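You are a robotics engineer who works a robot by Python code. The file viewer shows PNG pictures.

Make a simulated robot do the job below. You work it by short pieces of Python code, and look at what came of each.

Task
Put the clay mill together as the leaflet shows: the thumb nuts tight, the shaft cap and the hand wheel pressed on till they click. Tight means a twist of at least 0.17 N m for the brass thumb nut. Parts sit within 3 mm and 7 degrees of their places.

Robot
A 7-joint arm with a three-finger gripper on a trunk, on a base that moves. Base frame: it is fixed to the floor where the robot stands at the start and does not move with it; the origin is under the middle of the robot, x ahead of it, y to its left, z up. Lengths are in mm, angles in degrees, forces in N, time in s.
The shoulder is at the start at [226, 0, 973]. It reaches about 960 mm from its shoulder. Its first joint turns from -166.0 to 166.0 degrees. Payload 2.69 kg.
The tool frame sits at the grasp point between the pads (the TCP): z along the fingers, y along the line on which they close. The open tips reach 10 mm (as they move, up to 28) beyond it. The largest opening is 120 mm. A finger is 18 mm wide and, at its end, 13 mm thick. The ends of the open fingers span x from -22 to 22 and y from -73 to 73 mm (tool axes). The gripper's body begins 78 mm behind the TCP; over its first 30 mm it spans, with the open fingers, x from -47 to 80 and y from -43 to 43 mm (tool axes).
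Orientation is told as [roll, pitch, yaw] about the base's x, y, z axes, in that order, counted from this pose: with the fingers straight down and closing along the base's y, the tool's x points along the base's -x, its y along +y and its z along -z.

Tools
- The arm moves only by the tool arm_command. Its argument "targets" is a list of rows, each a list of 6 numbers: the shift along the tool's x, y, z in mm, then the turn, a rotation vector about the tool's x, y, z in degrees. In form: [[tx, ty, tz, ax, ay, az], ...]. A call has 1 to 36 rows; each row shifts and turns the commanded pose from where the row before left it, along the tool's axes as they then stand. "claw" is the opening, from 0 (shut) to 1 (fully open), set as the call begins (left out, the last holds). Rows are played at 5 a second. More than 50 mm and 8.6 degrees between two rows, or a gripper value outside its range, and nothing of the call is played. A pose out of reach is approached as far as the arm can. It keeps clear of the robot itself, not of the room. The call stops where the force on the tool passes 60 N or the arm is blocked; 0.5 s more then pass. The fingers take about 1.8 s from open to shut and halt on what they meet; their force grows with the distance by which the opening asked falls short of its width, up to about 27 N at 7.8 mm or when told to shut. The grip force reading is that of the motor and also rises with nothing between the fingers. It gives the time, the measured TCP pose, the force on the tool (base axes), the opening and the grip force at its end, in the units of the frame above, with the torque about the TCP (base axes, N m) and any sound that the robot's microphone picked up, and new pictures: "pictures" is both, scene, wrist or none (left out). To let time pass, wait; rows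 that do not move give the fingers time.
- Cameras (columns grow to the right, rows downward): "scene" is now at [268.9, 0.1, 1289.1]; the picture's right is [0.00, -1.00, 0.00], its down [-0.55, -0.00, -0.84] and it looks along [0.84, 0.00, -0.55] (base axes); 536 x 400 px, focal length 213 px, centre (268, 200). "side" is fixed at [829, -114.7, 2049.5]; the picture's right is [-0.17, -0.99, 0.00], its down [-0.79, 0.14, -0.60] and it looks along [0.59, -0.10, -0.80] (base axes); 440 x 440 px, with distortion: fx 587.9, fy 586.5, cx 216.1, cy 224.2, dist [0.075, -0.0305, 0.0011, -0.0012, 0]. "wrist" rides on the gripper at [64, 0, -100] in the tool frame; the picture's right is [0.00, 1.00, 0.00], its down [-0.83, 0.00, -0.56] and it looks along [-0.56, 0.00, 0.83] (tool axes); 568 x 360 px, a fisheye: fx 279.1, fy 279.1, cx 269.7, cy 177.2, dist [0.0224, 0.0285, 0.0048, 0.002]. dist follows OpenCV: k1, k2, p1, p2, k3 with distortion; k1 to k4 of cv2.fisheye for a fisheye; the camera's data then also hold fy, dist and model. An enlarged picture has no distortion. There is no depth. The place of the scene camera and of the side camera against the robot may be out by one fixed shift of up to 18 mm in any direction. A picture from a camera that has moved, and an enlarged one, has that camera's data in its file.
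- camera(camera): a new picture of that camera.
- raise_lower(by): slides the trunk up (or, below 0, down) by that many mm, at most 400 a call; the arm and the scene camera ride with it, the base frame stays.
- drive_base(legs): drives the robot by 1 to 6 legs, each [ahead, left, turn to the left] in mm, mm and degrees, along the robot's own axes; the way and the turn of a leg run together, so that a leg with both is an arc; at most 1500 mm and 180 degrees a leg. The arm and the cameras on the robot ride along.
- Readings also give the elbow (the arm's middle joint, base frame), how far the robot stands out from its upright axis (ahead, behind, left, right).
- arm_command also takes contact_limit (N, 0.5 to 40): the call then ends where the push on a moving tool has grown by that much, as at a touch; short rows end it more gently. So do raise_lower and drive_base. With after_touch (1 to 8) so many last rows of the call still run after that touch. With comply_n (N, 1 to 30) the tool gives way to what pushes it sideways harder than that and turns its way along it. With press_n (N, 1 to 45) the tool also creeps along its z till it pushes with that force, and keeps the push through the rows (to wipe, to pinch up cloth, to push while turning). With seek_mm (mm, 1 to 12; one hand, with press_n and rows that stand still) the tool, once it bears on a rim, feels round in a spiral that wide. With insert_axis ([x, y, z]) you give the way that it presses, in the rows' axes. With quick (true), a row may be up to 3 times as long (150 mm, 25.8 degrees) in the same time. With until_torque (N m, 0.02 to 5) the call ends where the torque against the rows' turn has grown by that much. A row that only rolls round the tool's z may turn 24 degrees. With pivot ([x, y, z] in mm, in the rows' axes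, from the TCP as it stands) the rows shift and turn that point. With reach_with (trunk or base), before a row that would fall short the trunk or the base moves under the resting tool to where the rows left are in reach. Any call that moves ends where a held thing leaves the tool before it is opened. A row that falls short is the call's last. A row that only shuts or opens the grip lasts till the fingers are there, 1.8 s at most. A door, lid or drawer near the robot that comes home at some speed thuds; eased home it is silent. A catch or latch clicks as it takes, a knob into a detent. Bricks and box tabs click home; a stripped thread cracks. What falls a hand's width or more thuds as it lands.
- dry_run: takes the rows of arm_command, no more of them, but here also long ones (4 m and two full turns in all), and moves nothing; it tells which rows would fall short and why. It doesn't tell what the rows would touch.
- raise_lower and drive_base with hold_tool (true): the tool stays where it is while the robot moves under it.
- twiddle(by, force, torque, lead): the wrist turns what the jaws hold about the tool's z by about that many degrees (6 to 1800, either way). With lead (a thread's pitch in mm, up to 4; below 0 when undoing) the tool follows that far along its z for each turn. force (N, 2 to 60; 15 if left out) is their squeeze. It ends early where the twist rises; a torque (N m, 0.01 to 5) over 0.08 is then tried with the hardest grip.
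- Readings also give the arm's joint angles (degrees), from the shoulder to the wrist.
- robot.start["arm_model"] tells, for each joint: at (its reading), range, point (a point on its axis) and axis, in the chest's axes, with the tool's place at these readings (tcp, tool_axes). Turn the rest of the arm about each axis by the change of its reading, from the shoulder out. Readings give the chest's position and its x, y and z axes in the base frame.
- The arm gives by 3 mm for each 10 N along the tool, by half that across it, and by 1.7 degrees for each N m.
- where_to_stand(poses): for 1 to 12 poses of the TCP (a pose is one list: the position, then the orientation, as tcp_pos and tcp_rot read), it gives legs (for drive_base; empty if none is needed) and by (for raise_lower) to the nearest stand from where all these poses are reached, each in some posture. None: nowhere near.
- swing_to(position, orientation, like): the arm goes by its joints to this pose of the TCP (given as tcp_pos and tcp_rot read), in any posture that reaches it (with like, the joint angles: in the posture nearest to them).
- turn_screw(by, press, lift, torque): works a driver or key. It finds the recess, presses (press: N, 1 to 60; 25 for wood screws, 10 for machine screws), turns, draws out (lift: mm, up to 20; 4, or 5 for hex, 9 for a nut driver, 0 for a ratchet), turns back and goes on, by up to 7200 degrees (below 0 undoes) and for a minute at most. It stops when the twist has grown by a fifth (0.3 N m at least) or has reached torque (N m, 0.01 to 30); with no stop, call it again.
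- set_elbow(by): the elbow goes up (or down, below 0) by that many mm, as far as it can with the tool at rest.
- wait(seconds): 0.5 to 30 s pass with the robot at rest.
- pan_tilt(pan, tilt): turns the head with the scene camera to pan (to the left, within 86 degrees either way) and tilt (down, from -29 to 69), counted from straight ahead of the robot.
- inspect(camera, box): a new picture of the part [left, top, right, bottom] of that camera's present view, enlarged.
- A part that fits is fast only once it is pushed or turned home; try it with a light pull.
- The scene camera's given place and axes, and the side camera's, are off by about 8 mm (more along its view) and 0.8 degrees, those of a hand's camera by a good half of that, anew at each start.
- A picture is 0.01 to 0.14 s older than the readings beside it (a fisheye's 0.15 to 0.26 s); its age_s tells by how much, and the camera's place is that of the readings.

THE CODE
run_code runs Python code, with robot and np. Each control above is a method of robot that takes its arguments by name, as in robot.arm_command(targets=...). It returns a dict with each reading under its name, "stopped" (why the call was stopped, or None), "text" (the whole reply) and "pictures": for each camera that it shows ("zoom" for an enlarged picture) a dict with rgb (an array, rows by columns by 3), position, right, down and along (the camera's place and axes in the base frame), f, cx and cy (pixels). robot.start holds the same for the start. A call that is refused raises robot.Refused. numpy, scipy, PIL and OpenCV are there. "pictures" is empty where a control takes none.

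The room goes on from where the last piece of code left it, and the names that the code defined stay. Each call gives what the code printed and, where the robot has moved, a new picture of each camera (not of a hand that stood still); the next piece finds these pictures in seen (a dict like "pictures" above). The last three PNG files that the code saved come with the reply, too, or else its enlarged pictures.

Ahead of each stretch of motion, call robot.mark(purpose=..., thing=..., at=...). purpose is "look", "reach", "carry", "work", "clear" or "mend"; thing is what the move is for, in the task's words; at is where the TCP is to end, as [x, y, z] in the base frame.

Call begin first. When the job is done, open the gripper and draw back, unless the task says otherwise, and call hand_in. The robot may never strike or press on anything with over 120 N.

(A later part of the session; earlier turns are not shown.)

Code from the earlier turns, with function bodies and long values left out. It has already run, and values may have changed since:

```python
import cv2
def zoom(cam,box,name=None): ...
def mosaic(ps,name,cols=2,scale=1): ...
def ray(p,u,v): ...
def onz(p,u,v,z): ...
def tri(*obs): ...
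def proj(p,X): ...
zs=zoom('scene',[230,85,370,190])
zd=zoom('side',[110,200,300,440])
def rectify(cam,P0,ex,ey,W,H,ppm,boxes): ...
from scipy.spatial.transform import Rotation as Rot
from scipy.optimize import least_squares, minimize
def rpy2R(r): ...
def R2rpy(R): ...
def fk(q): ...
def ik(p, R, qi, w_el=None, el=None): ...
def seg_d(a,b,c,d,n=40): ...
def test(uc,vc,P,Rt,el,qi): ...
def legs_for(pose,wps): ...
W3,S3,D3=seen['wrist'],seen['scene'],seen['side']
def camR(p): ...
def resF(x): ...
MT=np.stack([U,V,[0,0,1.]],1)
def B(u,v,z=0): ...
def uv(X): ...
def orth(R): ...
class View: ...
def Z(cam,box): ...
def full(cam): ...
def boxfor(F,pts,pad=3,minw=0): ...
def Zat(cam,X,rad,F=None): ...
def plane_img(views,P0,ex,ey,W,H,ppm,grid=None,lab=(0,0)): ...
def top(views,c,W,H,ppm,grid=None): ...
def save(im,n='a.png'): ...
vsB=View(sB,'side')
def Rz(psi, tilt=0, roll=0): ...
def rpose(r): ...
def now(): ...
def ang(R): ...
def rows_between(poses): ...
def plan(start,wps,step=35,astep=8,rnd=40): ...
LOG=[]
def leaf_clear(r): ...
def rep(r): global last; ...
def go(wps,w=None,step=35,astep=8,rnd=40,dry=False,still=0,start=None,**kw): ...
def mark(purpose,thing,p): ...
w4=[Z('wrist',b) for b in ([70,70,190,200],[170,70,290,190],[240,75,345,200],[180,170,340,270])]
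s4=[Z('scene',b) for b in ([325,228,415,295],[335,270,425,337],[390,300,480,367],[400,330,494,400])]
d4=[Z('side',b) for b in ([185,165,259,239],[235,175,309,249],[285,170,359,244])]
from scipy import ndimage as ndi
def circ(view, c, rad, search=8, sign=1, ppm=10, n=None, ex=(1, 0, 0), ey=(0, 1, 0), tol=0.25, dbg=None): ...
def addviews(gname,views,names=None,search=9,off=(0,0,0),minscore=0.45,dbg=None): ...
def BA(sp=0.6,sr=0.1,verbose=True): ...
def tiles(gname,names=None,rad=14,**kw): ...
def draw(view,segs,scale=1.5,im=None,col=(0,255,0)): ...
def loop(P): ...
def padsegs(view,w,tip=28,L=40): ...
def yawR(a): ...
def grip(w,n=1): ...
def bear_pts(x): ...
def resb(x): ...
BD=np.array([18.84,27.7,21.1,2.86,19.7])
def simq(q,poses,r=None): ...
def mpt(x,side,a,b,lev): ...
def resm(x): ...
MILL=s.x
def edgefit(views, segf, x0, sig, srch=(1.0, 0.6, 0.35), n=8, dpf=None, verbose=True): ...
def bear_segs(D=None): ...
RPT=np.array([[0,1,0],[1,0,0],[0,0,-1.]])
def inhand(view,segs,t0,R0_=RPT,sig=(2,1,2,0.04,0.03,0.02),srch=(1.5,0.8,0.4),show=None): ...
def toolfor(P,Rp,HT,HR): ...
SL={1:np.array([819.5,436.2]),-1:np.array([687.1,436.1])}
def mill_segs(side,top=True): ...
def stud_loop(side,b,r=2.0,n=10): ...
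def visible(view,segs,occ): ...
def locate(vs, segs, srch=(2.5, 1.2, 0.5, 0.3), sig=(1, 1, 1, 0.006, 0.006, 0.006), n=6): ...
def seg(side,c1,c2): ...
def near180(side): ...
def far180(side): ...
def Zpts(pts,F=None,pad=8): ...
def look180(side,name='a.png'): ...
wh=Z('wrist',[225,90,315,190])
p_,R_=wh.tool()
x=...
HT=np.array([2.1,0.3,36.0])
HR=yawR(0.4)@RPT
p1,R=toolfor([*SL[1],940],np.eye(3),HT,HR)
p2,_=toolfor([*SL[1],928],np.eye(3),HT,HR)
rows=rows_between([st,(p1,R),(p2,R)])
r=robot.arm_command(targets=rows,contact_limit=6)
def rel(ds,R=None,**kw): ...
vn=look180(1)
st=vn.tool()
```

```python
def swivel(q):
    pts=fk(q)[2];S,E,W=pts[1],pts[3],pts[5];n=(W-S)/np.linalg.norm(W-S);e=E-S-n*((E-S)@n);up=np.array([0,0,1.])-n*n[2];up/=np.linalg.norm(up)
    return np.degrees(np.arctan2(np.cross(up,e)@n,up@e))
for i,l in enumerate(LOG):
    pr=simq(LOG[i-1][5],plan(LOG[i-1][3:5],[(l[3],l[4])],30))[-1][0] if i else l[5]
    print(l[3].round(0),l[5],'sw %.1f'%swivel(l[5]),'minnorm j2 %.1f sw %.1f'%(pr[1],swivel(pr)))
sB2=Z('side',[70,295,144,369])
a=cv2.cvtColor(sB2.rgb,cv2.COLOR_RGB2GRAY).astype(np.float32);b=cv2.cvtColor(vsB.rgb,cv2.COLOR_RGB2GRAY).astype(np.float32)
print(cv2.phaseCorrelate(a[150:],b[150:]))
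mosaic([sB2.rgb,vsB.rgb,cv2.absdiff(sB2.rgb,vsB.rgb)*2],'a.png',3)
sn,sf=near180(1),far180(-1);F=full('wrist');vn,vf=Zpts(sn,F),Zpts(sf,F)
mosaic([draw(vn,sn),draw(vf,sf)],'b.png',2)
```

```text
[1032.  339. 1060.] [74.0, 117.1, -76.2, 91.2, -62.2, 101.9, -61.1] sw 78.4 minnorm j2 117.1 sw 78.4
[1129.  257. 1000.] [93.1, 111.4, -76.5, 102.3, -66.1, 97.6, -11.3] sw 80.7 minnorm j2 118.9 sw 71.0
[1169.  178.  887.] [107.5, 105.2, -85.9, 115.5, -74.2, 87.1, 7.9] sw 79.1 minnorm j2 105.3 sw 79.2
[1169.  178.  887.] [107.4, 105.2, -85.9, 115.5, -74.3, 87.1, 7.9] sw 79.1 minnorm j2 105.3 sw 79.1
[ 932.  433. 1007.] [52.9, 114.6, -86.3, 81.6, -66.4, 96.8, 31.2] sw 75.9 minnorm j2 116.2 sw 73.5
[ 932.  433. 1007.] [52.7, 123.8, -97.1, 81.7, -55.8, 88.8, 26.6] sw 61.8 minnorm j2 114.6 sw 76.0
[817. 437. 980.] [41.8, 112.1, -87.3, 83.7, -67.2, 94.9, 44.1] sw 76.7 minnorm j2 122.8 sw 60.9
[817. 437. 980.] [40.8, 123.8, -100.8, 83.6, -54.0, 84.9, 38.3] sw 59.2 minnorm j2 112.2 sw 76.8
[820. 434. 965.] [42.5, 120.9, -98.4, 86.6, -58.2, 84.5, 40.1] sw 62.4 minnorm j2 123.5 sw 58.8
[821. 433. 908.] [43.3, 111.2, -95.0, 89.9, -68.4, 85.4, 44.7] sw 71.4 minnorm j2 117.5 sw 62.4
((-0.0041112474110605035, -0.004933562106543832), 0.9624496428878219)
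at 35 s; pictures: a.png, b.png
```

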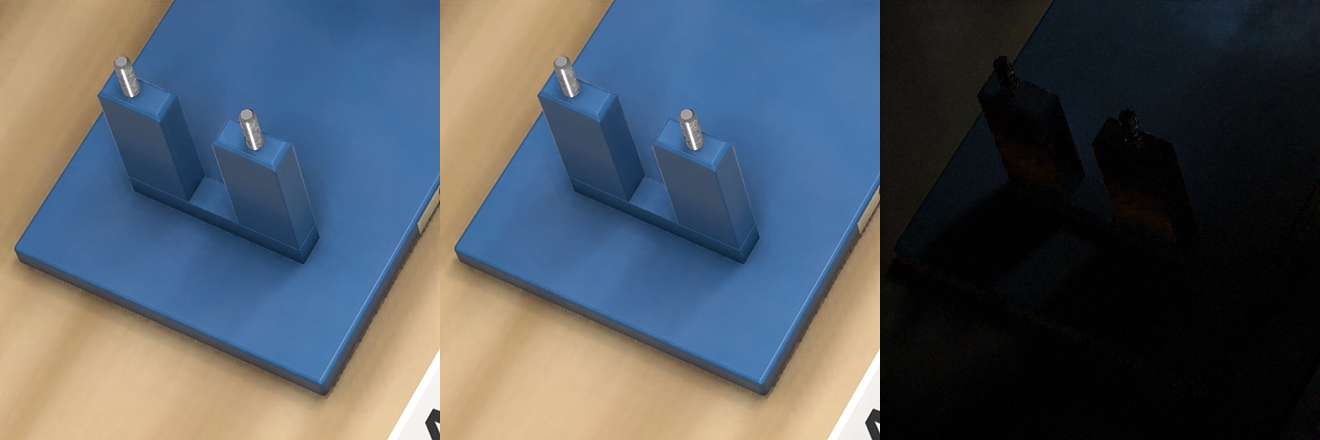

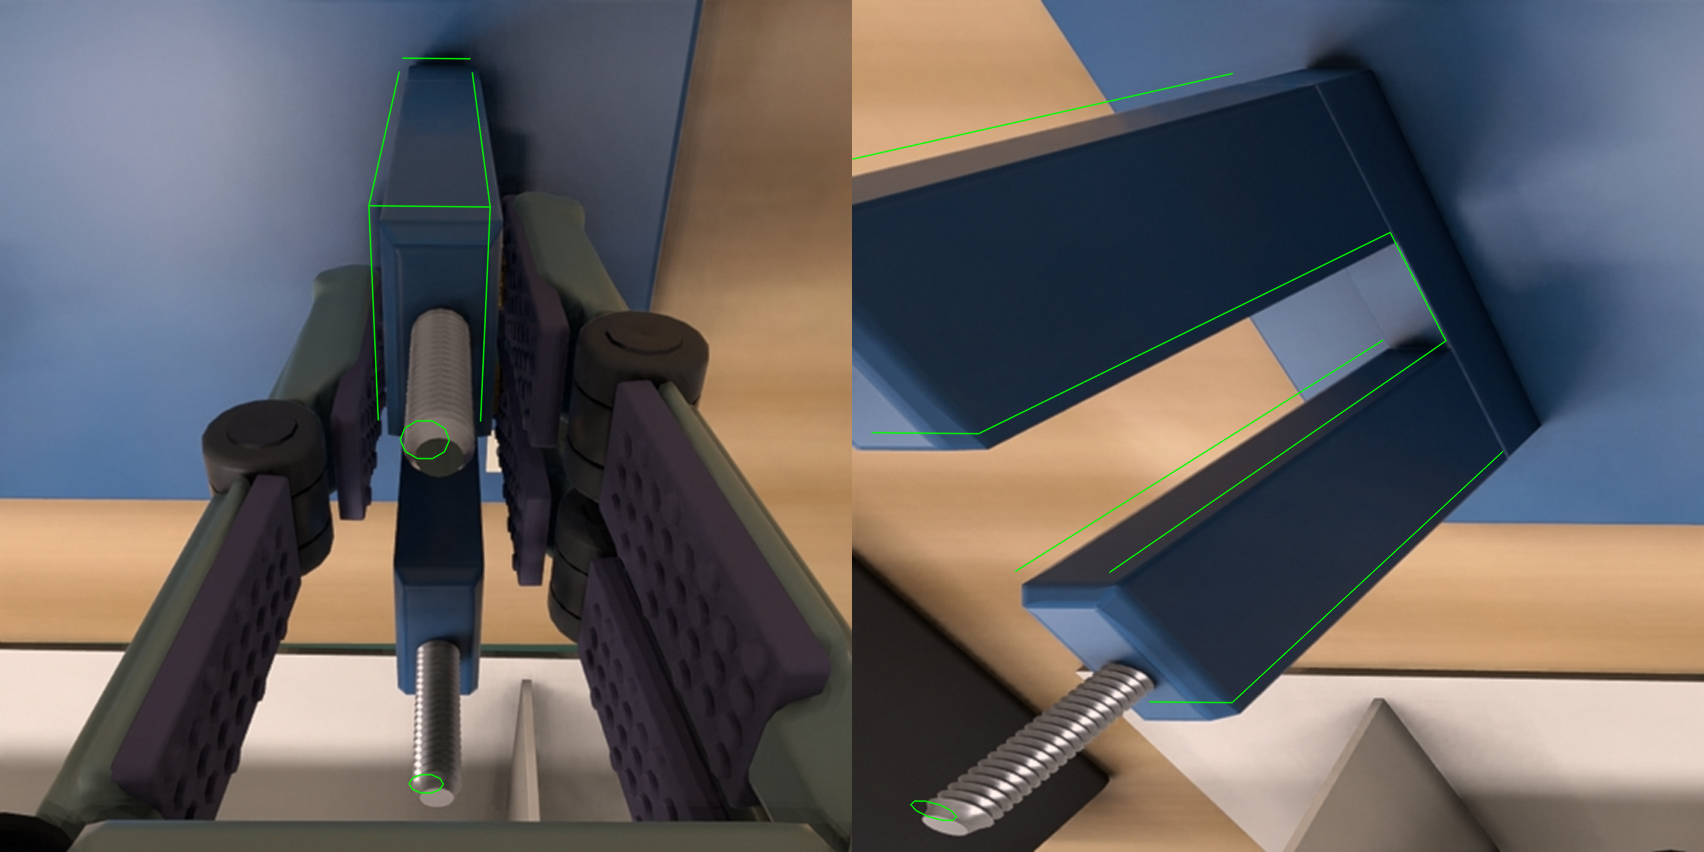

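```python
def coarse(views,segf,x0,sig,dpf=None,N=1500,blur=0.5,n=6,iters=4):
    ts=np.linspace(0.12,0.88,n);G=[]
    for v in views:
        S=np.array(segf(np.array(x0,float),v),float);t,R=v.pose();sc=v.f/np.median((S[:,0]-t)@R[:,2])
        g=ndi.gaussian_filter(v.rgb.astype(float),(1.2,1.2,0));gy,gx=np.gradient(g,axis=(0,1))
        xx,yy,xy=(gx*gx).sum(2),(gy*gy).sum(2),(gx*gy).sum(2);m=xx+yy;k=1/(m+4.0)
        G.append([ndi.gaussian_filter(a*k,max(1,blur*sc)) for a in ((xx-yy),2*xy)])
    def score(x):
        tot=0;cnt=0
        for v,g in zip(views,G):
            S=np.array(segf(x,v),float);dp=dpf(x) if dpf else None
            q0,q1=v.proj(S[:,0],dp=dp),v.proj(S[:,1],dp=dp);d=q1-q0;a=2*np.arctan2(d[:,0],-d[:,1])
            q=(q0[:,None]+ts[None,:,None]*d[:,None]).reshape(-1,2);a=np.repeat(a,n);h,w=g[0].shape
            ok=(q[:,0]>0)&(q[:,0]<w-1)&(q[:,1]>0)&(q[:,1]<h-1);i,j=q[ok,1].round().astype(int),q[ok,0].round().astype(int)
            tot+=(g[0][i,j]*np.cos(a[ok])+g[1][i,j]*np.sin(a[ok])).sum();cnt+=len(q)
        return tot/cnt
    rng=np.random.default_rng(0);x0=np.array(x0,float);sig=np.array(sig,float);X=x0+rng.normal(size=(N,len(x0)))*sig
    for it in range(iters):
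        sc=np.array([score(x)-0.002*(((x-x0)/sig)**2).sum() for x in X]);o=np.argsort(-sc)[:12];best=X[o[0]]
        X=np.r_[X[o],X[o][rng.integers(0,12,N//3)]+rng.normal(size=(N//3,len(x0)))*sig*0.4*0.6**it]
    return best
def locate(vs,segs,sig=(1.3,1.3,1.3,0.005,0.005,0.005),n=6):
    d={id(v):np.array(s,float) for v,s in zip(vs,segs)};f=lambda x,v:d[id(v)]
    x=coarse(vs,f,np.zeros(6),sig,dpf=lambda x:x)
    x=edgefit(vs,f,x,np.array(sig)*1.0,(0.9,0.5,0.3),n=n,dpf=lambda x:x)
    for v in vs: v.dp=x.copy()
    print('dp',x[:3],np.degrees(x[3:]));return x
import time;t_=time.time()
vn=look180(1);st=vn.tool();print('bearing now',st[0]+st[1]@HT,time.time()-t_)
```

```text
edgefit n254 med 0.04 inl 0.92
dp [-1.03  0.96 -1.09] [ 0.    0.06 -0.13]
bearing now [819.84 435.89 871.3 ] 4.731841087341309
at 35 s; pictures: a.png
```

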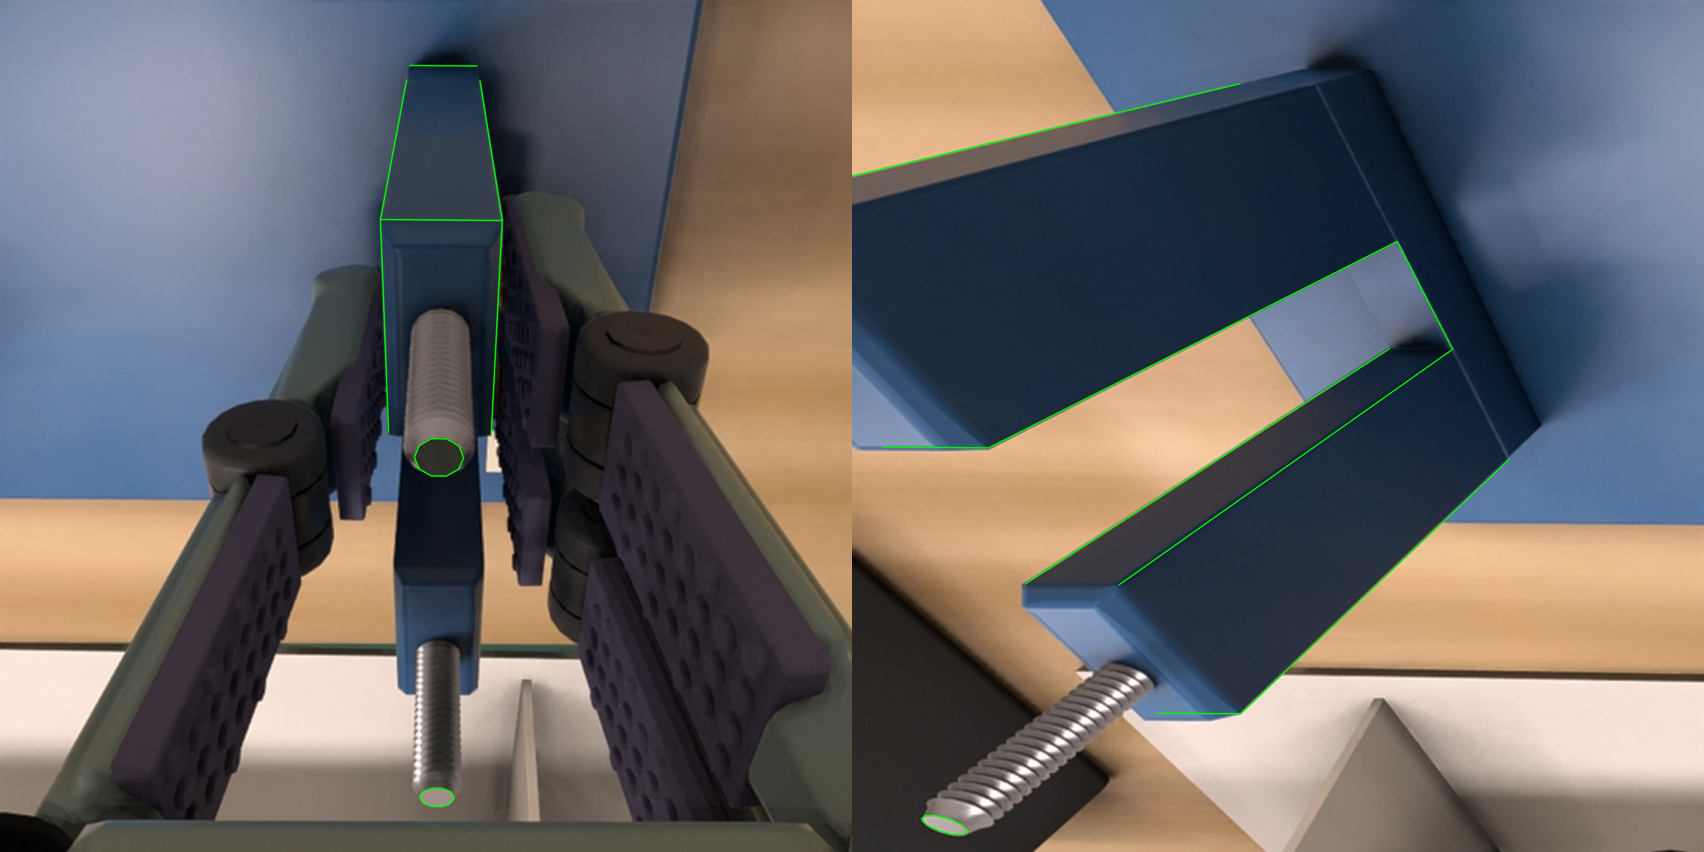

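```python
def bx(lo,hi): lo,hi=np.array(lo,float),np.array(hi,float);return ((lo+hi)/2,np.eye(3),abs(hi-lo)/2)
def tb(boxes,p,R): return [(p+R@c,R@Rb,h) for c,Rb,h in boxes]
def split(segs,L=4):
    out=[]
    for a,b in segs:
        a,b=np.array(a,float),np.array(b,float);n=max(1,int(round(np.linalg.norm(b-a)/L)))
        out+=[(a+(b-a)*k/n,a+(b-a)*(k+1)/n) for k in range(n)]
    return np.array(out)
def vismask(view,S,boxes):
    o=view.pose()[0];ok=np.ones(len(S),bool)
    for fr in (0.15,0.85):
        P=S[:,0]*(1-fr)+S[:,1]*fr
        for c,R,h in boxes:
            a=R.T@(o-c);d=(P-o)@R;d[abs(d)<1e-9]=1e-9;h2=np.maximum(h-0.15,0.01)
            t1,t2=(-h2-a)/d,(h2-a)/d;tn,tf=np.minimum(t1,t2).max(1),np.maximum(t1,t2).min(1)
            ok&=~((tn<tf)&(tn<1)&(tf>0))
    q=view.proj(S.mean(1));h,w=view.rgb.shape[:2];t,R=view.pose()
    return ok&(q[:,0]>4)&(q[:,0]<w-4)&(q[:,1]>4)&(q[:,1]<h-4)&((S.mean(1)-t)@R[:,2]>10)
def tipz(w): return 28-54*(1-np.sqrt(1-((w-40)/2/54)**2))
def fingers(view,w):
    p,R=view.tool();t=tipz(w);b=[]
    for x0,x1,s in [(-10,10,-1),(3,23,1),(-23,-3,1)]:
        b+=[bx((x0,s*(w/2-0.3),t-40),(x1,s*(w/2+16),t+0.5)),bx((x0-2,s*(w/2+1),t-62),(x1+2,s*(w/2+21),t-38)),bx((x0-1,s*(min(w/2,20)+1),-78),(x1+1,s*(max(w/2,20)+20),t-55))]
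    b+=[bx((-47,-45,-140),(36,45,-76))]
    return tb(b,p,R)
def prism(poly,z0,z1,bottom=True):
    T_=[(x,y,z1) for x,y in poly];B_=[(x,y,z0) for x,y in poly]
    return loop(T_)+list(zip(T_,B_))+(loop(B_) if bottom else [])
def Hpart(T,L,H,fl_,bd,slot=0):
    S=[];Bx=[]
    poly=[(T/2,L/2),(T/2-fl_,L/2),(T/2-fl_,bd/2),(-T/2+fl_,bd/2),(-T/2+fl_,L/2),(-T/2,L/2)]
    for s in (1,-1):
        P=[(x,s*y) for x,y in poly]
        for i in range(5):
            S.append(((*P[i],H),(*P[i+1],H)))
            if i in (0,4): S.append(((*P[i],0),(*P[i+1],0)))
        for i in (0,1,4,5): S.append(((*P[i],0),(*P[i],H)))
        if slot:
            for a in (1,-1): S.append(((a*T/2,s*L/2,H),(a*T/2,s*6.8,H)))
            Bx.append(bx((-T/2,s*slot/2,0),(T/2,s*bd/2,H)))
        else: S.append(((s*T/2,-L/2,H),(s*T/2,L/2,H)))
        S.append(((s*T/2,-L/2,0),(s*T/2,L/2,0)))
        for a in (1,-1): Bx.append(bx((a*T/2,s*bd/2,0),(a*(T/2-fl_),s*L/2,H)))
    Bx.append(bx((-T/2,-bd/2,0),(T/2,bd/2,10 if slot else H)))
    return split(S),Bx
BEAR=Hpart(*BD,slot=10.8);SPAC=Hpart(18.84,27.7,10.5,2.86,19.7)
def fitpart(views,model,x0,sig=(3,3,0.5,6),w=None,N=1200,show=None,blur=0.6):
    S,Bx=model;x0=np.array(x0,float)
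    def world(x): return x[:3]+S@yawR(x[3]).T
    def masks(x): return {id(v):vismask(v,world(x),tb(Bx,x[:3],yawR(x[3]))+(fingers(v,w) if w and v.kind=='wrist' else [])) for v in views}
    m=masks(x0);views=[v for v in views if m[id(v)].sum()>5];f=lambda x,v:world(x)[m[id(v)]]
    x=coarse(views,f,x0,sig,N=N,n=2,blur=blur);m=masks(x)
    x=edgefit(views,f,x,sig,(0.9,0.5,0.35),n=3)
    if show is not None:
        for v in views:
            im=draw(v,f(x,v),2);q=v.proj(world(x).reshape(-1,3))*2;c=q.mean(0);h=np.ptp(q,axis=0).max()*0.7
            show.append(cv2.resize(cv2.getRectSubPix(im,(int(2*h),int(2*h)),(float(c[0]),float(c[1]))),(300,300),interpolation=cv2.INTER_AREA))
    print(x);return x
FLOOR=851.2
sh=[];PARTS={}
PARTS['b2']=fitpart([s4[1],d4[1],w4[0]],BEAR,[1115,198,FLOOR,-15-90+90],show=sh)
PARTS['b1']=fitpart([s4[1],d4[1],w4[0]],BEAR,[1051,176,FLOOR,-65],show=sh)
PARTS['b4']=fitpart([s4[2],s4[3],d4[2]],BEAR,[1308,121,FLOOR,-85],show=sh)
mosaic(sh,'a.png',4)
sh=[]
PARTS['r1']=fitpart([s4[0],d4[0]],SPAC,[1124,406,FLOOR,-22],show=sh)
PARTS['r2']=fitpart([s4[0],d4[0],w4[1]],SPAC,[1124,319,FLOOR,55],show=sh)
PARTS['r3']=fitpart([s4[3],d4[2]],SPAC,[1262,92,FLOOR,-68],show=sh)
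PARTS['r4']=fitpart([d4[2]],SPAC,[1310,83,FLOOR,55],show=sh)
mosaic(sh,'b.png',4)
```

```text
edgefit n497 med 0.11 inl 0.73
[1118.75  196.69  850.02  -15.09]
edgefit n528 med 0.12 inl 0.65
[1056.42  177.96  849.85  -66.45]
edgefit n222 med 0.11 inl 0.73
[1317.51  125.26  849.88  -84.54]
edgefit n315 med 0.13 inl 0.62
[1127.87  410.89  849.75  -25.91]
edgefit n505 med 0.09 inl 0.77
[1126.17  320.01  849.79   55.44]
edgefit n268 med 0.13 inl 0.65
[1266.04   94.04  849.75  -66.3 ]
edgefit n156 med 0.09 inl 0.73
[1312.76   84.11  851.49   56.97]
at 35 s; pictures: a.png, b.png
```

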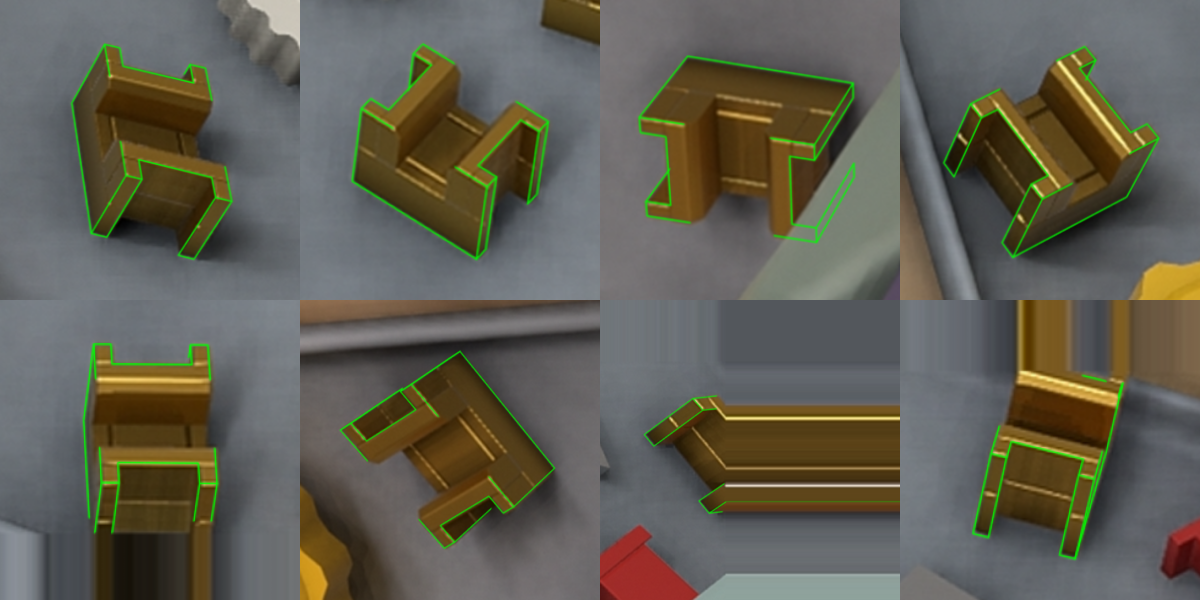

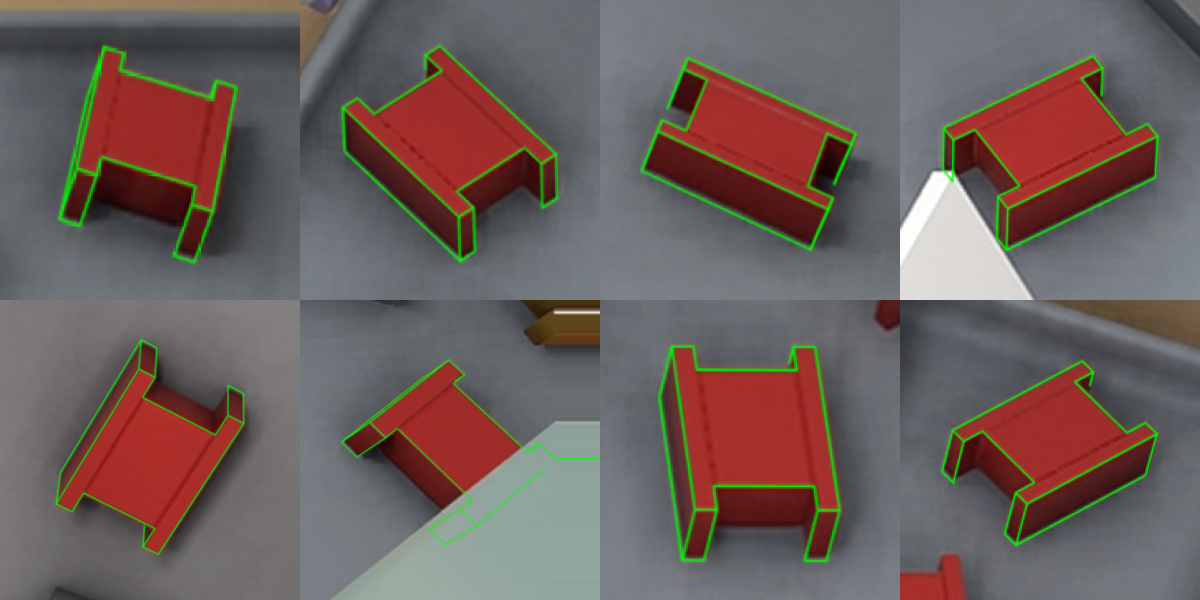

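```python
FLOOR=850.3;BD[2]=22.5;BEAR=Hpart(*BD,slot=10.8);SPAC=Hpart(18.84,27.7,10.2,2.86,19.7)
mark('clear','brass bearing',[820,434,995])
grip(32)
b=PARTS['b2'];P=np.array([b[0],b[1],FLOOR+9+27]);R=Rz(180-b[3])
p,Rn=now()
mark('reach','brass bearing',P)
go([(p+[0,0,105],Rn),([990,400,1000],Rz(184)),(P+[0,0,70],R),(P,R)],step=38,rnd=22,still=1)
w=Z('wrist',[205,90,335,220]);sh=[]
x=fitpart([w],BEAR,[b[0],b[1],FLOOR,b[3]],sig=(2,2,1,2),w=32,show=sh)
st=w.tool();print(st[1].T@(x[:3]-st[0]))
dz=Zat('side',[819,436,890],45)
mosaic([sh[0],dz.rgb],'a.png',2,1.5)
```

```text
t36 cam [818.53 430.92 908.88] [179.35  -0.25   0.03] tcp-cam [-1.26  2.17 -0.28] F [ 0.06 -0.08 -0.4 ] T [ 0.02  0.01 -0.01] w 31.5 g 0.0
    q [43.3, 111.3, -95.0, 90.2, -68.4, 85.3, 45.0] elbow [1051.  158. 1159.] leaf 66 trunk 2.0 stop: None ['mean force: [0.57, 0.4, 0.21]', "joints allow a turn about the tool's z of: [130.0, -220.0]"]
t39 cam [1116.68  197.4   886.93] [194.9   -0.27   0.13] tcp-cam [ 1.01 -0.74 -0.03] F [-0.97 -0.53 -0.1 ] T [-0.01 -0.04  0.  ] w 31.5 g 0.1
    q [102.7, 104.2, -84.2, 119.7, -74.7, 88.1, 32.8] elbow [1193. -157. 1124.] leaf 197 trunk 2.0 stop: None ["joints allow a turn about the tool's z of: [80.0, -200.0]"]
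edgefit n142 med 0.05 inl 0.88
[1116.48  197.37  851.19  -14.61]
[ 0.11 -0.15 35.74]
at 39 s; pictures: scene, wrist, side, a.png
```

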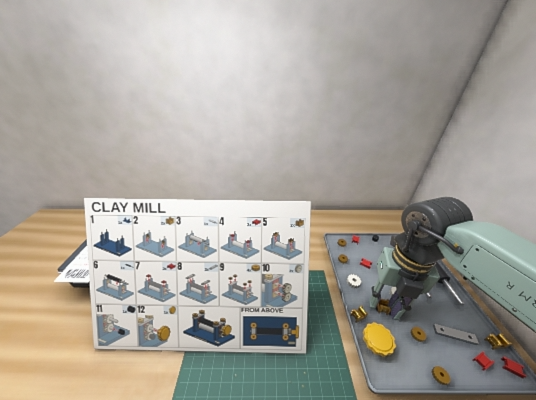

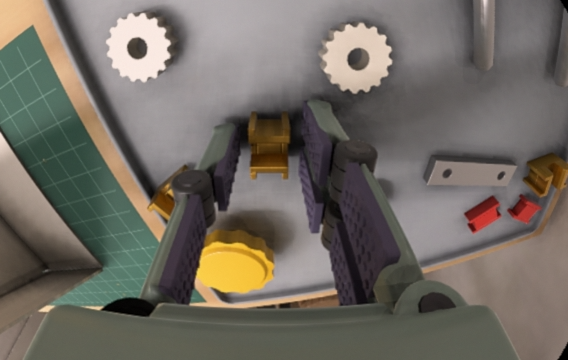

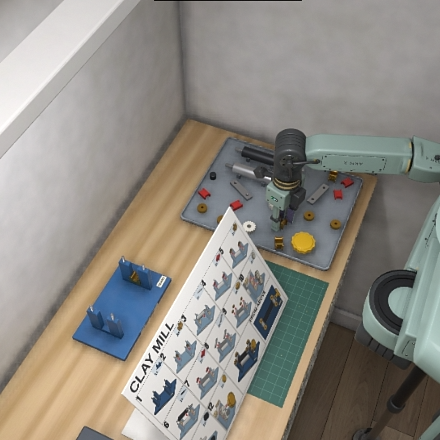

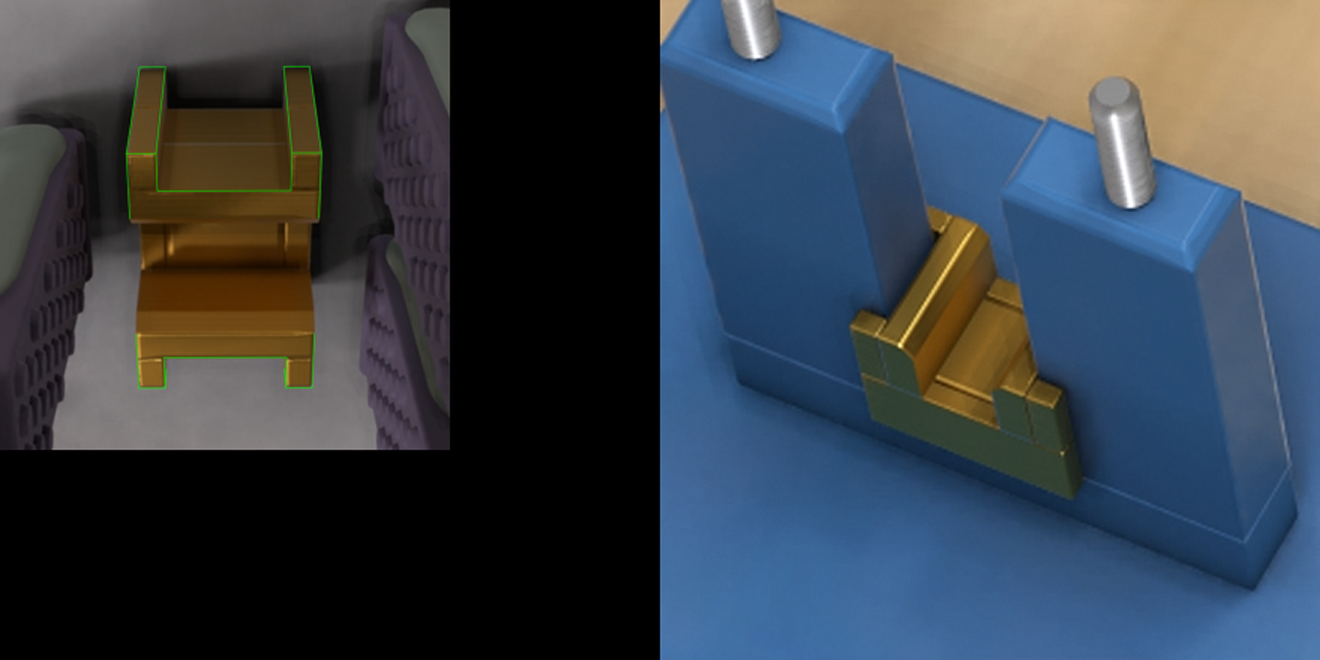

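```python
def held(model,HT0,w,yaw0=0,sig=(1,0.7,0.7,1.5),box=[225,90,315,195],show=None,R0_=RPT,tilt=0):
    # upright part in the fingers: position and yaw in the tool frame
    v=Z('wrist',box);p,R=v.tool();S,Bx=model
    def pose(x): return np.array(HT0)+x[:3],yawR(yaw0+x[3])@Rot.from_rotvec(np.radians([x[4],x[5],0])).as_matrix()@R0_
    def world(x): t,Rp=pose(x);return p+(t+S@Rp.T)@R.T
    t,Rp=pose(np.zeros(6));m=vismask(v,world(np.zeros(6)),tb(Bx,p+R@t,R@Rp)+fingers(v,w));f=lambda x,v:world(x)[m]
    sg=np.r_[sig,max(tilt,0.01),max(tilt,0.01)]
    x=coarse([v],f,np.zeros(6),sg,N=600,n=2,blur=0.3);x=edgefit([v],f,x,sg,(0.6,0.4,0.25),n=3);t,Rp=pose(x);print('held',t,x[3:]+[yaw0,0,0])
    if show is not None: show.append(draw(v,f(x,v),1))
    return t,Rp
mark('reach','brass bearing',P)
r=grip(13);sh=[]
HT,HR=held(BEAR,[0.1,0,35.8],19,show=sh)
p,Rn=now();pt,R=toolfor([*(SL[-1]+[0,0.3]),943],np.eye(3),HT,HR)
mark('carry','brass bearing',pt)
go([(p+[0,0,65],Rn),([990,400,1008],Rz(184)),([850,436,1010],R),(pt+[0,0,31],R),(pt,R)],step=38,rnd=16,still=1)
vn=look180(-1);HT,HR=held(BEAR,HT,19,show=sh);st=vn.tool();print('bearing now',st[0]+st[1]@HT)
mosaic(sh,'b.png')
```

```text
t40 cam [1117.84  196.92  887.15] [194.91  -0.3    0.11] tcp-cam [-0.91  0.69 -0.05] F [-0.14  0.39  0.3 ] T [-0.02 -0.01 -0.02] w 19.3 g 15.9
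    q [102.7, 104.2, -84.1, 119.7, -74.6, 88.2, 32.8] elbow [1193. -157. 1124.] leaf 197 trunk 2.0 stop: None ['mean force: [-0.09, 0.01, 0.08]', "joints allow a turn about the tool's z of: [80.0, -200.0]"]
edgefit n113 med 0.06 inl 0.93
held [-0.03  0.32 35.82] [0.11 0.01 0.  ]
t45 cam [691.02 437.58 977.7 ] [179.93   0.36   0.1 ] tcp-cam [-0.96  1.63  2.  ] F [ 0.11 -0.53 -0.2 ] T [ 0.01  0.01 -0.02] w 19.3 g 16.3
    q [26.2, 111.2, -87.9, 79.1, -69.7, 95.6, 54.7] elbow [ 962.  205. 1162.] leaf 52 trunk 2.0 stop: None ["joints allow a turn about the tool's z of: [120.0, -230.0]"]
edgefit n293 med 0.04 inl 0.94
dp [-1.09  1.96  0.04] [ 0.04 -0.19 -0.08]
edgefit n120 med 0.06 inl 0.93
held [-0.59  0.21 36.64] [ 0.2   0.01 -0.  ]
bearing now [690.44 439.27 941.05]
at 45 s; pictures: scene, wrist, side, a.png, b.png
```

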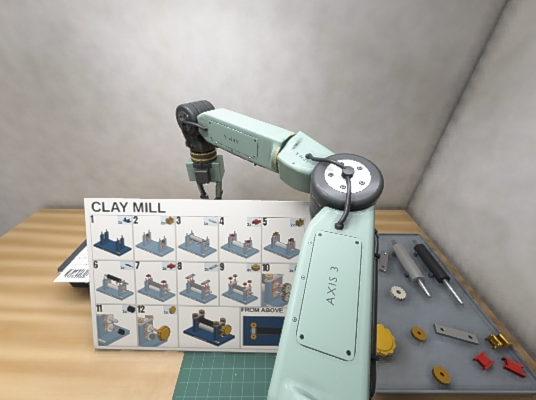

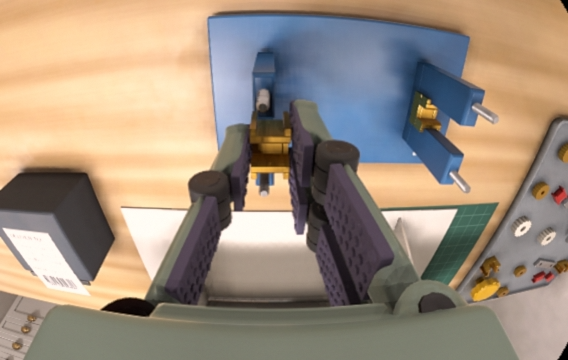

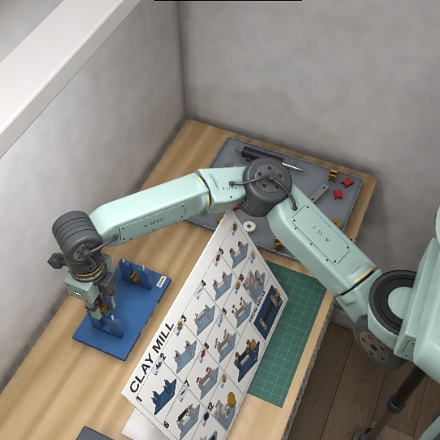

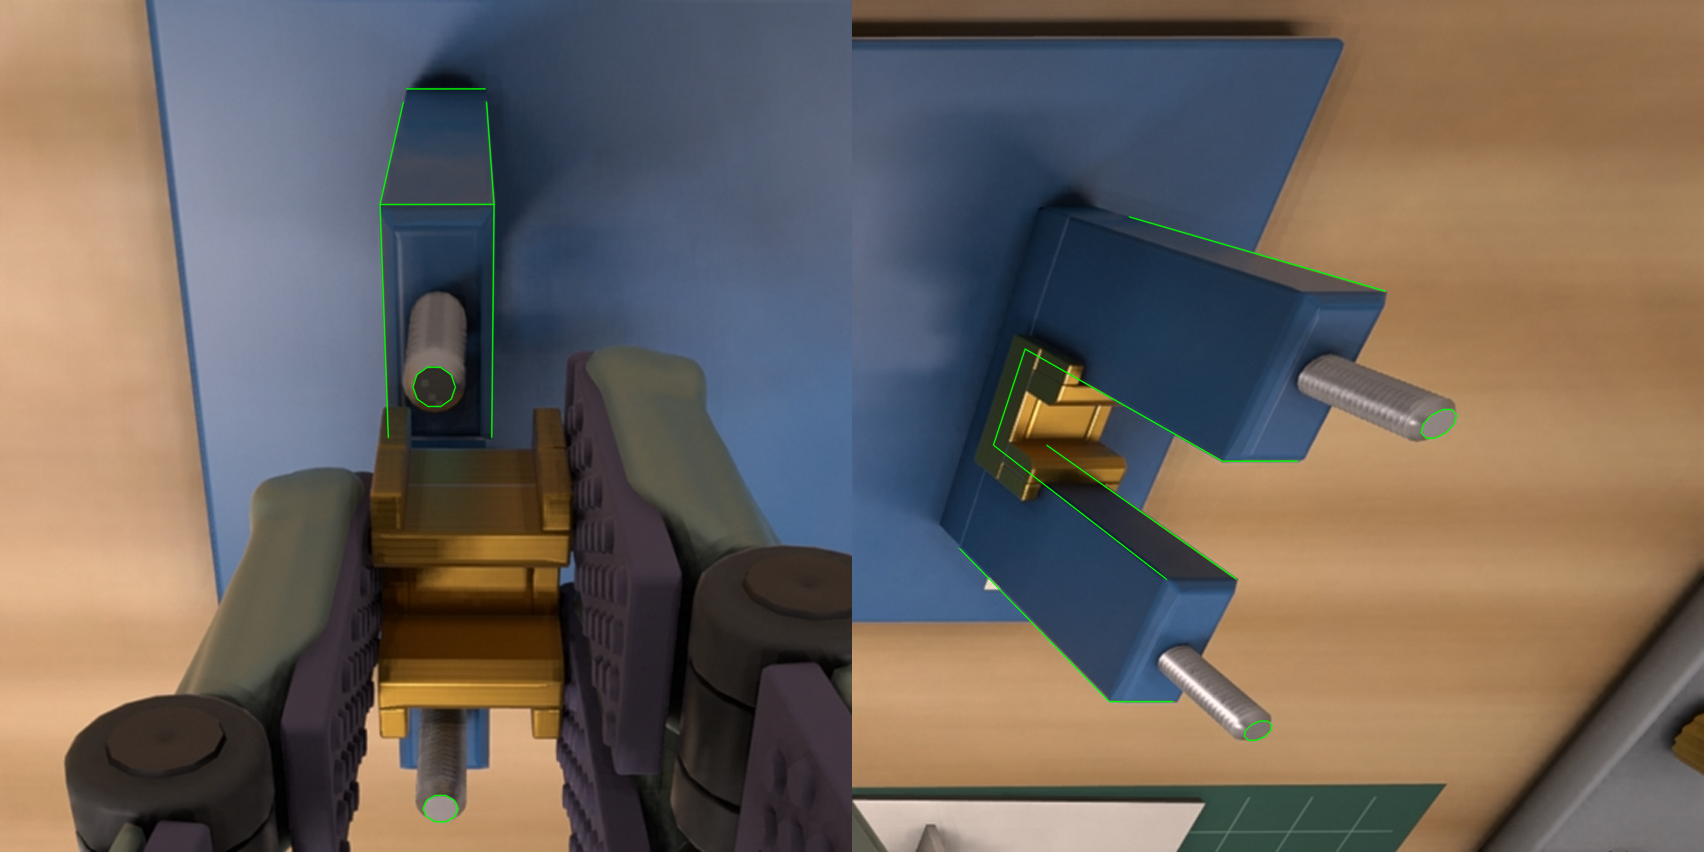

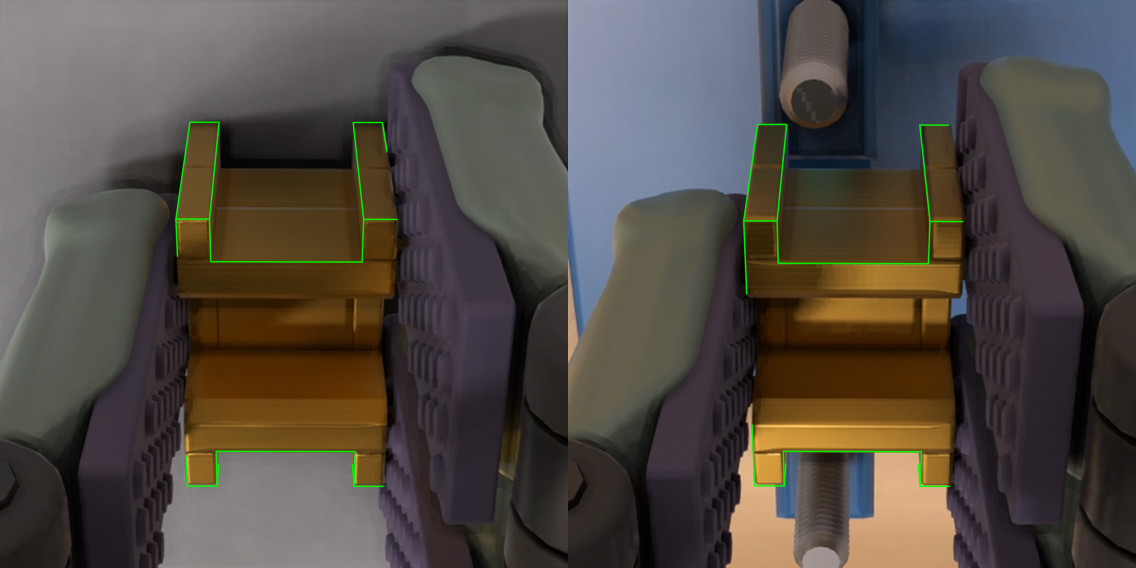

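```python
def leafcheck():
    z=zoom('side',[110,200,300,440]);a=cv2.cvtColor(z['rgb'],cv2.COLOR_RGB2GRAY).astype(np.float32);b=cv2.cvtColor(zd['rgb'],cv2.COLOR_RGB2GRAY).astype(np.float32)
    print('leaflet shift px',np.round(cv2.phaseCorrelate(a[260:430,120:300],b[260:430,120:300])[0],2))
leafcheck()
a=Z('scene',[265,150,355,230]);b=Z('side',[190,150,300,260])
mosaic([a,b] and [a.rgb,b.rgb],'a.png',2,1.5)
print(tri((View(zs,'scene').pd(),327,45),(View(zd,'side').pd(),264,12)),tri((View(S3,'scene').pd(),311,201),(View(zd,'side').pd(),264,12)))
q=last['joint angles'];C=np.array(last['chest position']);A=np.array(last['chest axes']).T
print(np.array([uv(C+A@p) for p in fk(q)[2]]))
```

```text
leaflet shift px [ 0. -0.]
(array([ 929.13,  254.31, 1112.81]), [2.849733776307621, 2.8497337763075583]) (array([ 931.03,  258.12, 1110.67]), [1.1731120987182324, 1.1731120987179742])
[[ 848.93 -114.56 1133.83]
 [ 848.92 -114.54 1033.83]
 [ 893.04  -24.07 1072.9 ]
 [ 964.1   202.15 1165.29]
 [ 890.88  294.83 1189.41]
 [ 692.51  435.97 1214.35]
 [ 692.36  436.37 1144.35]]
at 45 s; pictures: a.png
```

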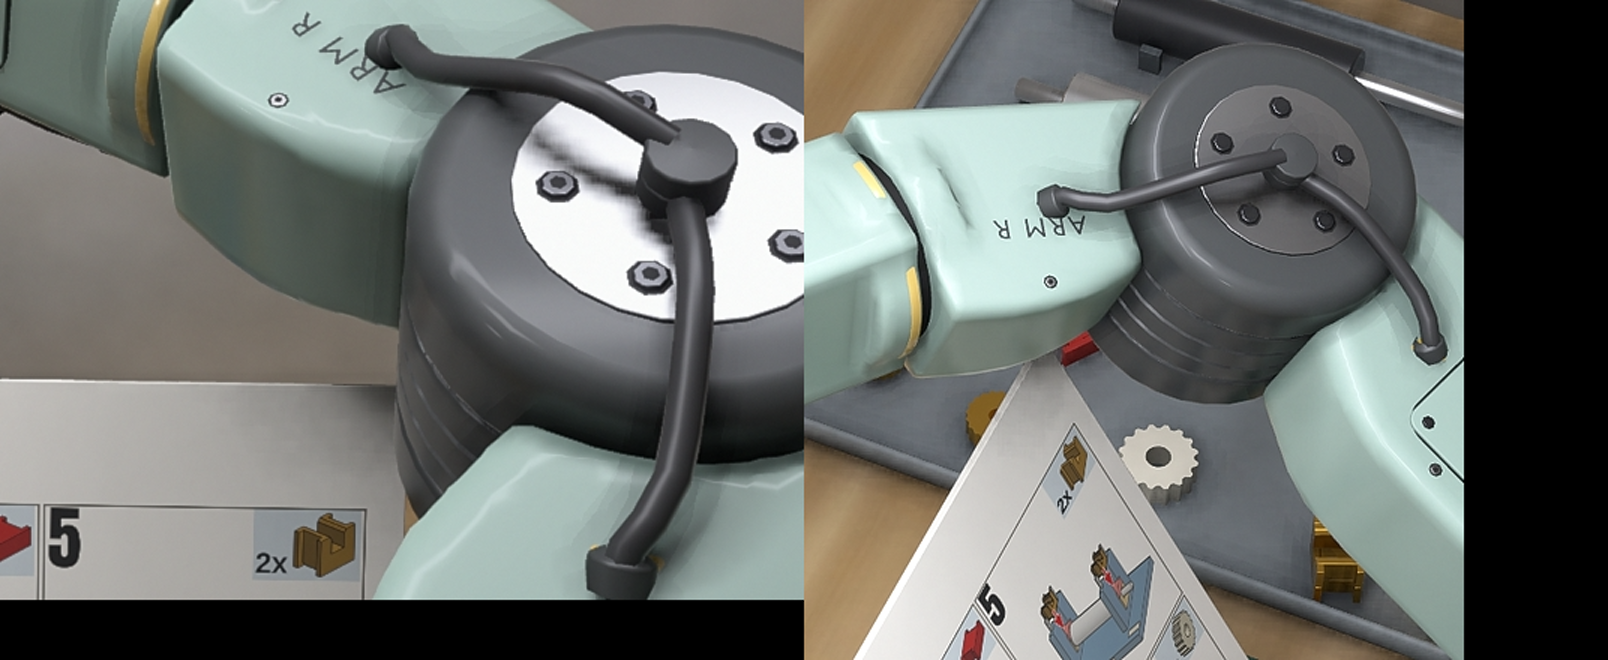

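```python
print(tri((View(S3,'scene').pd(),85,198.5),(View(zd,'side').pd(),67,355)),tri((View(S3,'scene').pd(),306,354),(View(zd,'side').pd(),375,181)))
LT=[np.array([509,257,1113.]),np.array([931,257,1113.]),np.array([931,103,852.])]
LP=np.r_[np.linspace(LT[0],LT[1],85),np.linspace(LT[1],LT[2],60)]
def gapq(q,r=None):
    r=r or last;C=np.array(r['chest position']);A=np.array(r['chest axes']).T
    pts=np.array([uv(C+A@p) for p in fk(q)[2]]);S,E,F_,W=pts[1],pts[3],pts[4],pts[5]
    def cap(a,b,rad): t=np.clip((LP-a)@(b-a)/((b-a)@(b-a)),0,1);return np.linalg.norm(LP-a-t[:,None]*(b-a),axis=1).min()-rad
    ax=np.cross(E-S,W-E);ax/=np.linalg.norm(ax);d=LP-E;h=abs(d@ax);rr=np.sqrt(np.maximum((d*d).sum(1)-h*h,0))
    drum=np.hypot(np.maximum(h-58,0),np.maximum(rr-48,0)).min()
    return min(drum,cap(E,F_,48),cap(F_,W,42),cap(S,E,50))
def leaf_clear(r): return gapq(r['joint angles'],r)
def qfor(p,R,j2,q=None):
    q=np.array(last['joint angles'] if q is None else q,float);C=np.array(last['chest position']);A=np.array(last['chest axes']).T
    pc=A.T@(B(*p)-C);Rc=A.T@MT@R
    def res(q): t,Rq,_=fk(q);return np.r_[t-pc,200*Rot.from_matrix(Rq@Rc.T).as_rotvec(),q[1]-j2]
    return least_squares(res,q).x
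print('now',gapq(last['joint angles']))
for u_ in (687,753,819):
    for z in (1010,978,950,925,907):
        print(u_,z,[round(gapq(qfor([u_,436,z],Rz(180),j))) for j in (106,110,112,114,117,120,124)])
mark('carry','brass bearing',[687,436.5,907])
r=robot.set_elbow(by=65);rep(r)
vn=look180(-1);st=vn.tool();print('bearing now',st[0]+st[1]@HT)
```

```text
(array([ 510.41,  263.09, 1109.8 ]), [0.3784452184236768, 0.3784452184238763]) (array([928.76, 104.14, 853.77]), [0.21328164172571007, 0.2132816417257608])
now 7.437513805090533
687 1010 [-6, 5, 14, 23, 37, 51, 70]
687 978 [-10, 0, 9, 19, 33, 47, 66]
687 950 [-15, 3, 9, 16, 30, 44, 63]
687 925 [-20, -1, 9, 16, 27, 41, 58]
687 907 [-24, -5, 4, 13, 26, 38, 53]
753 1010 [13, 29, 38, 46, 58, 70, 86]
753 978 [8, 23, 30, 38, 49, 61, 76]
753 950 [3, 16, 23, 30, 41, 52, 67]
753 925 [-3, 9, 15, 22, 33, 43, 58]
753 907 [-6, 4, 10, 16, 27, 37, 51]
819 1010 [41, 53, 59, 65, 74, 83, 95]
819 978 [36, 46, 51, 56, 64, 72, 82]
819 950 [30, 38, 42, 46, 52, 59, 69]
819 925 [23, 29, 32, 36, 42, 48, 57]
819 907 [19, 23, 26, 29, 34, 40, 49]
t46 cam [690.92 437.76 977.84] [179.93   0.32   0.06] tcp-cam [-0.98  1.61  2.06] F [-0.83  0.17  0.  ] T [ 0.02 -0.03  0.02] w 19.3 g 16.0
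    q [24.8, 123.6, -103.7, 79.0, -54.5, 84.7, 48.8] elbow [ 942.  179. 1226.] leaf 64 trunk 2.0 stop: None []
edgefit n302 med 0.04 inl 0.93
dp [-0.49  1.38 -0.85] [ 0.12 -0.11 -0.08]
bearing now [690.78 439.04 940.22]
at 46 s; pictures: scene, wrist, side, a.png
```

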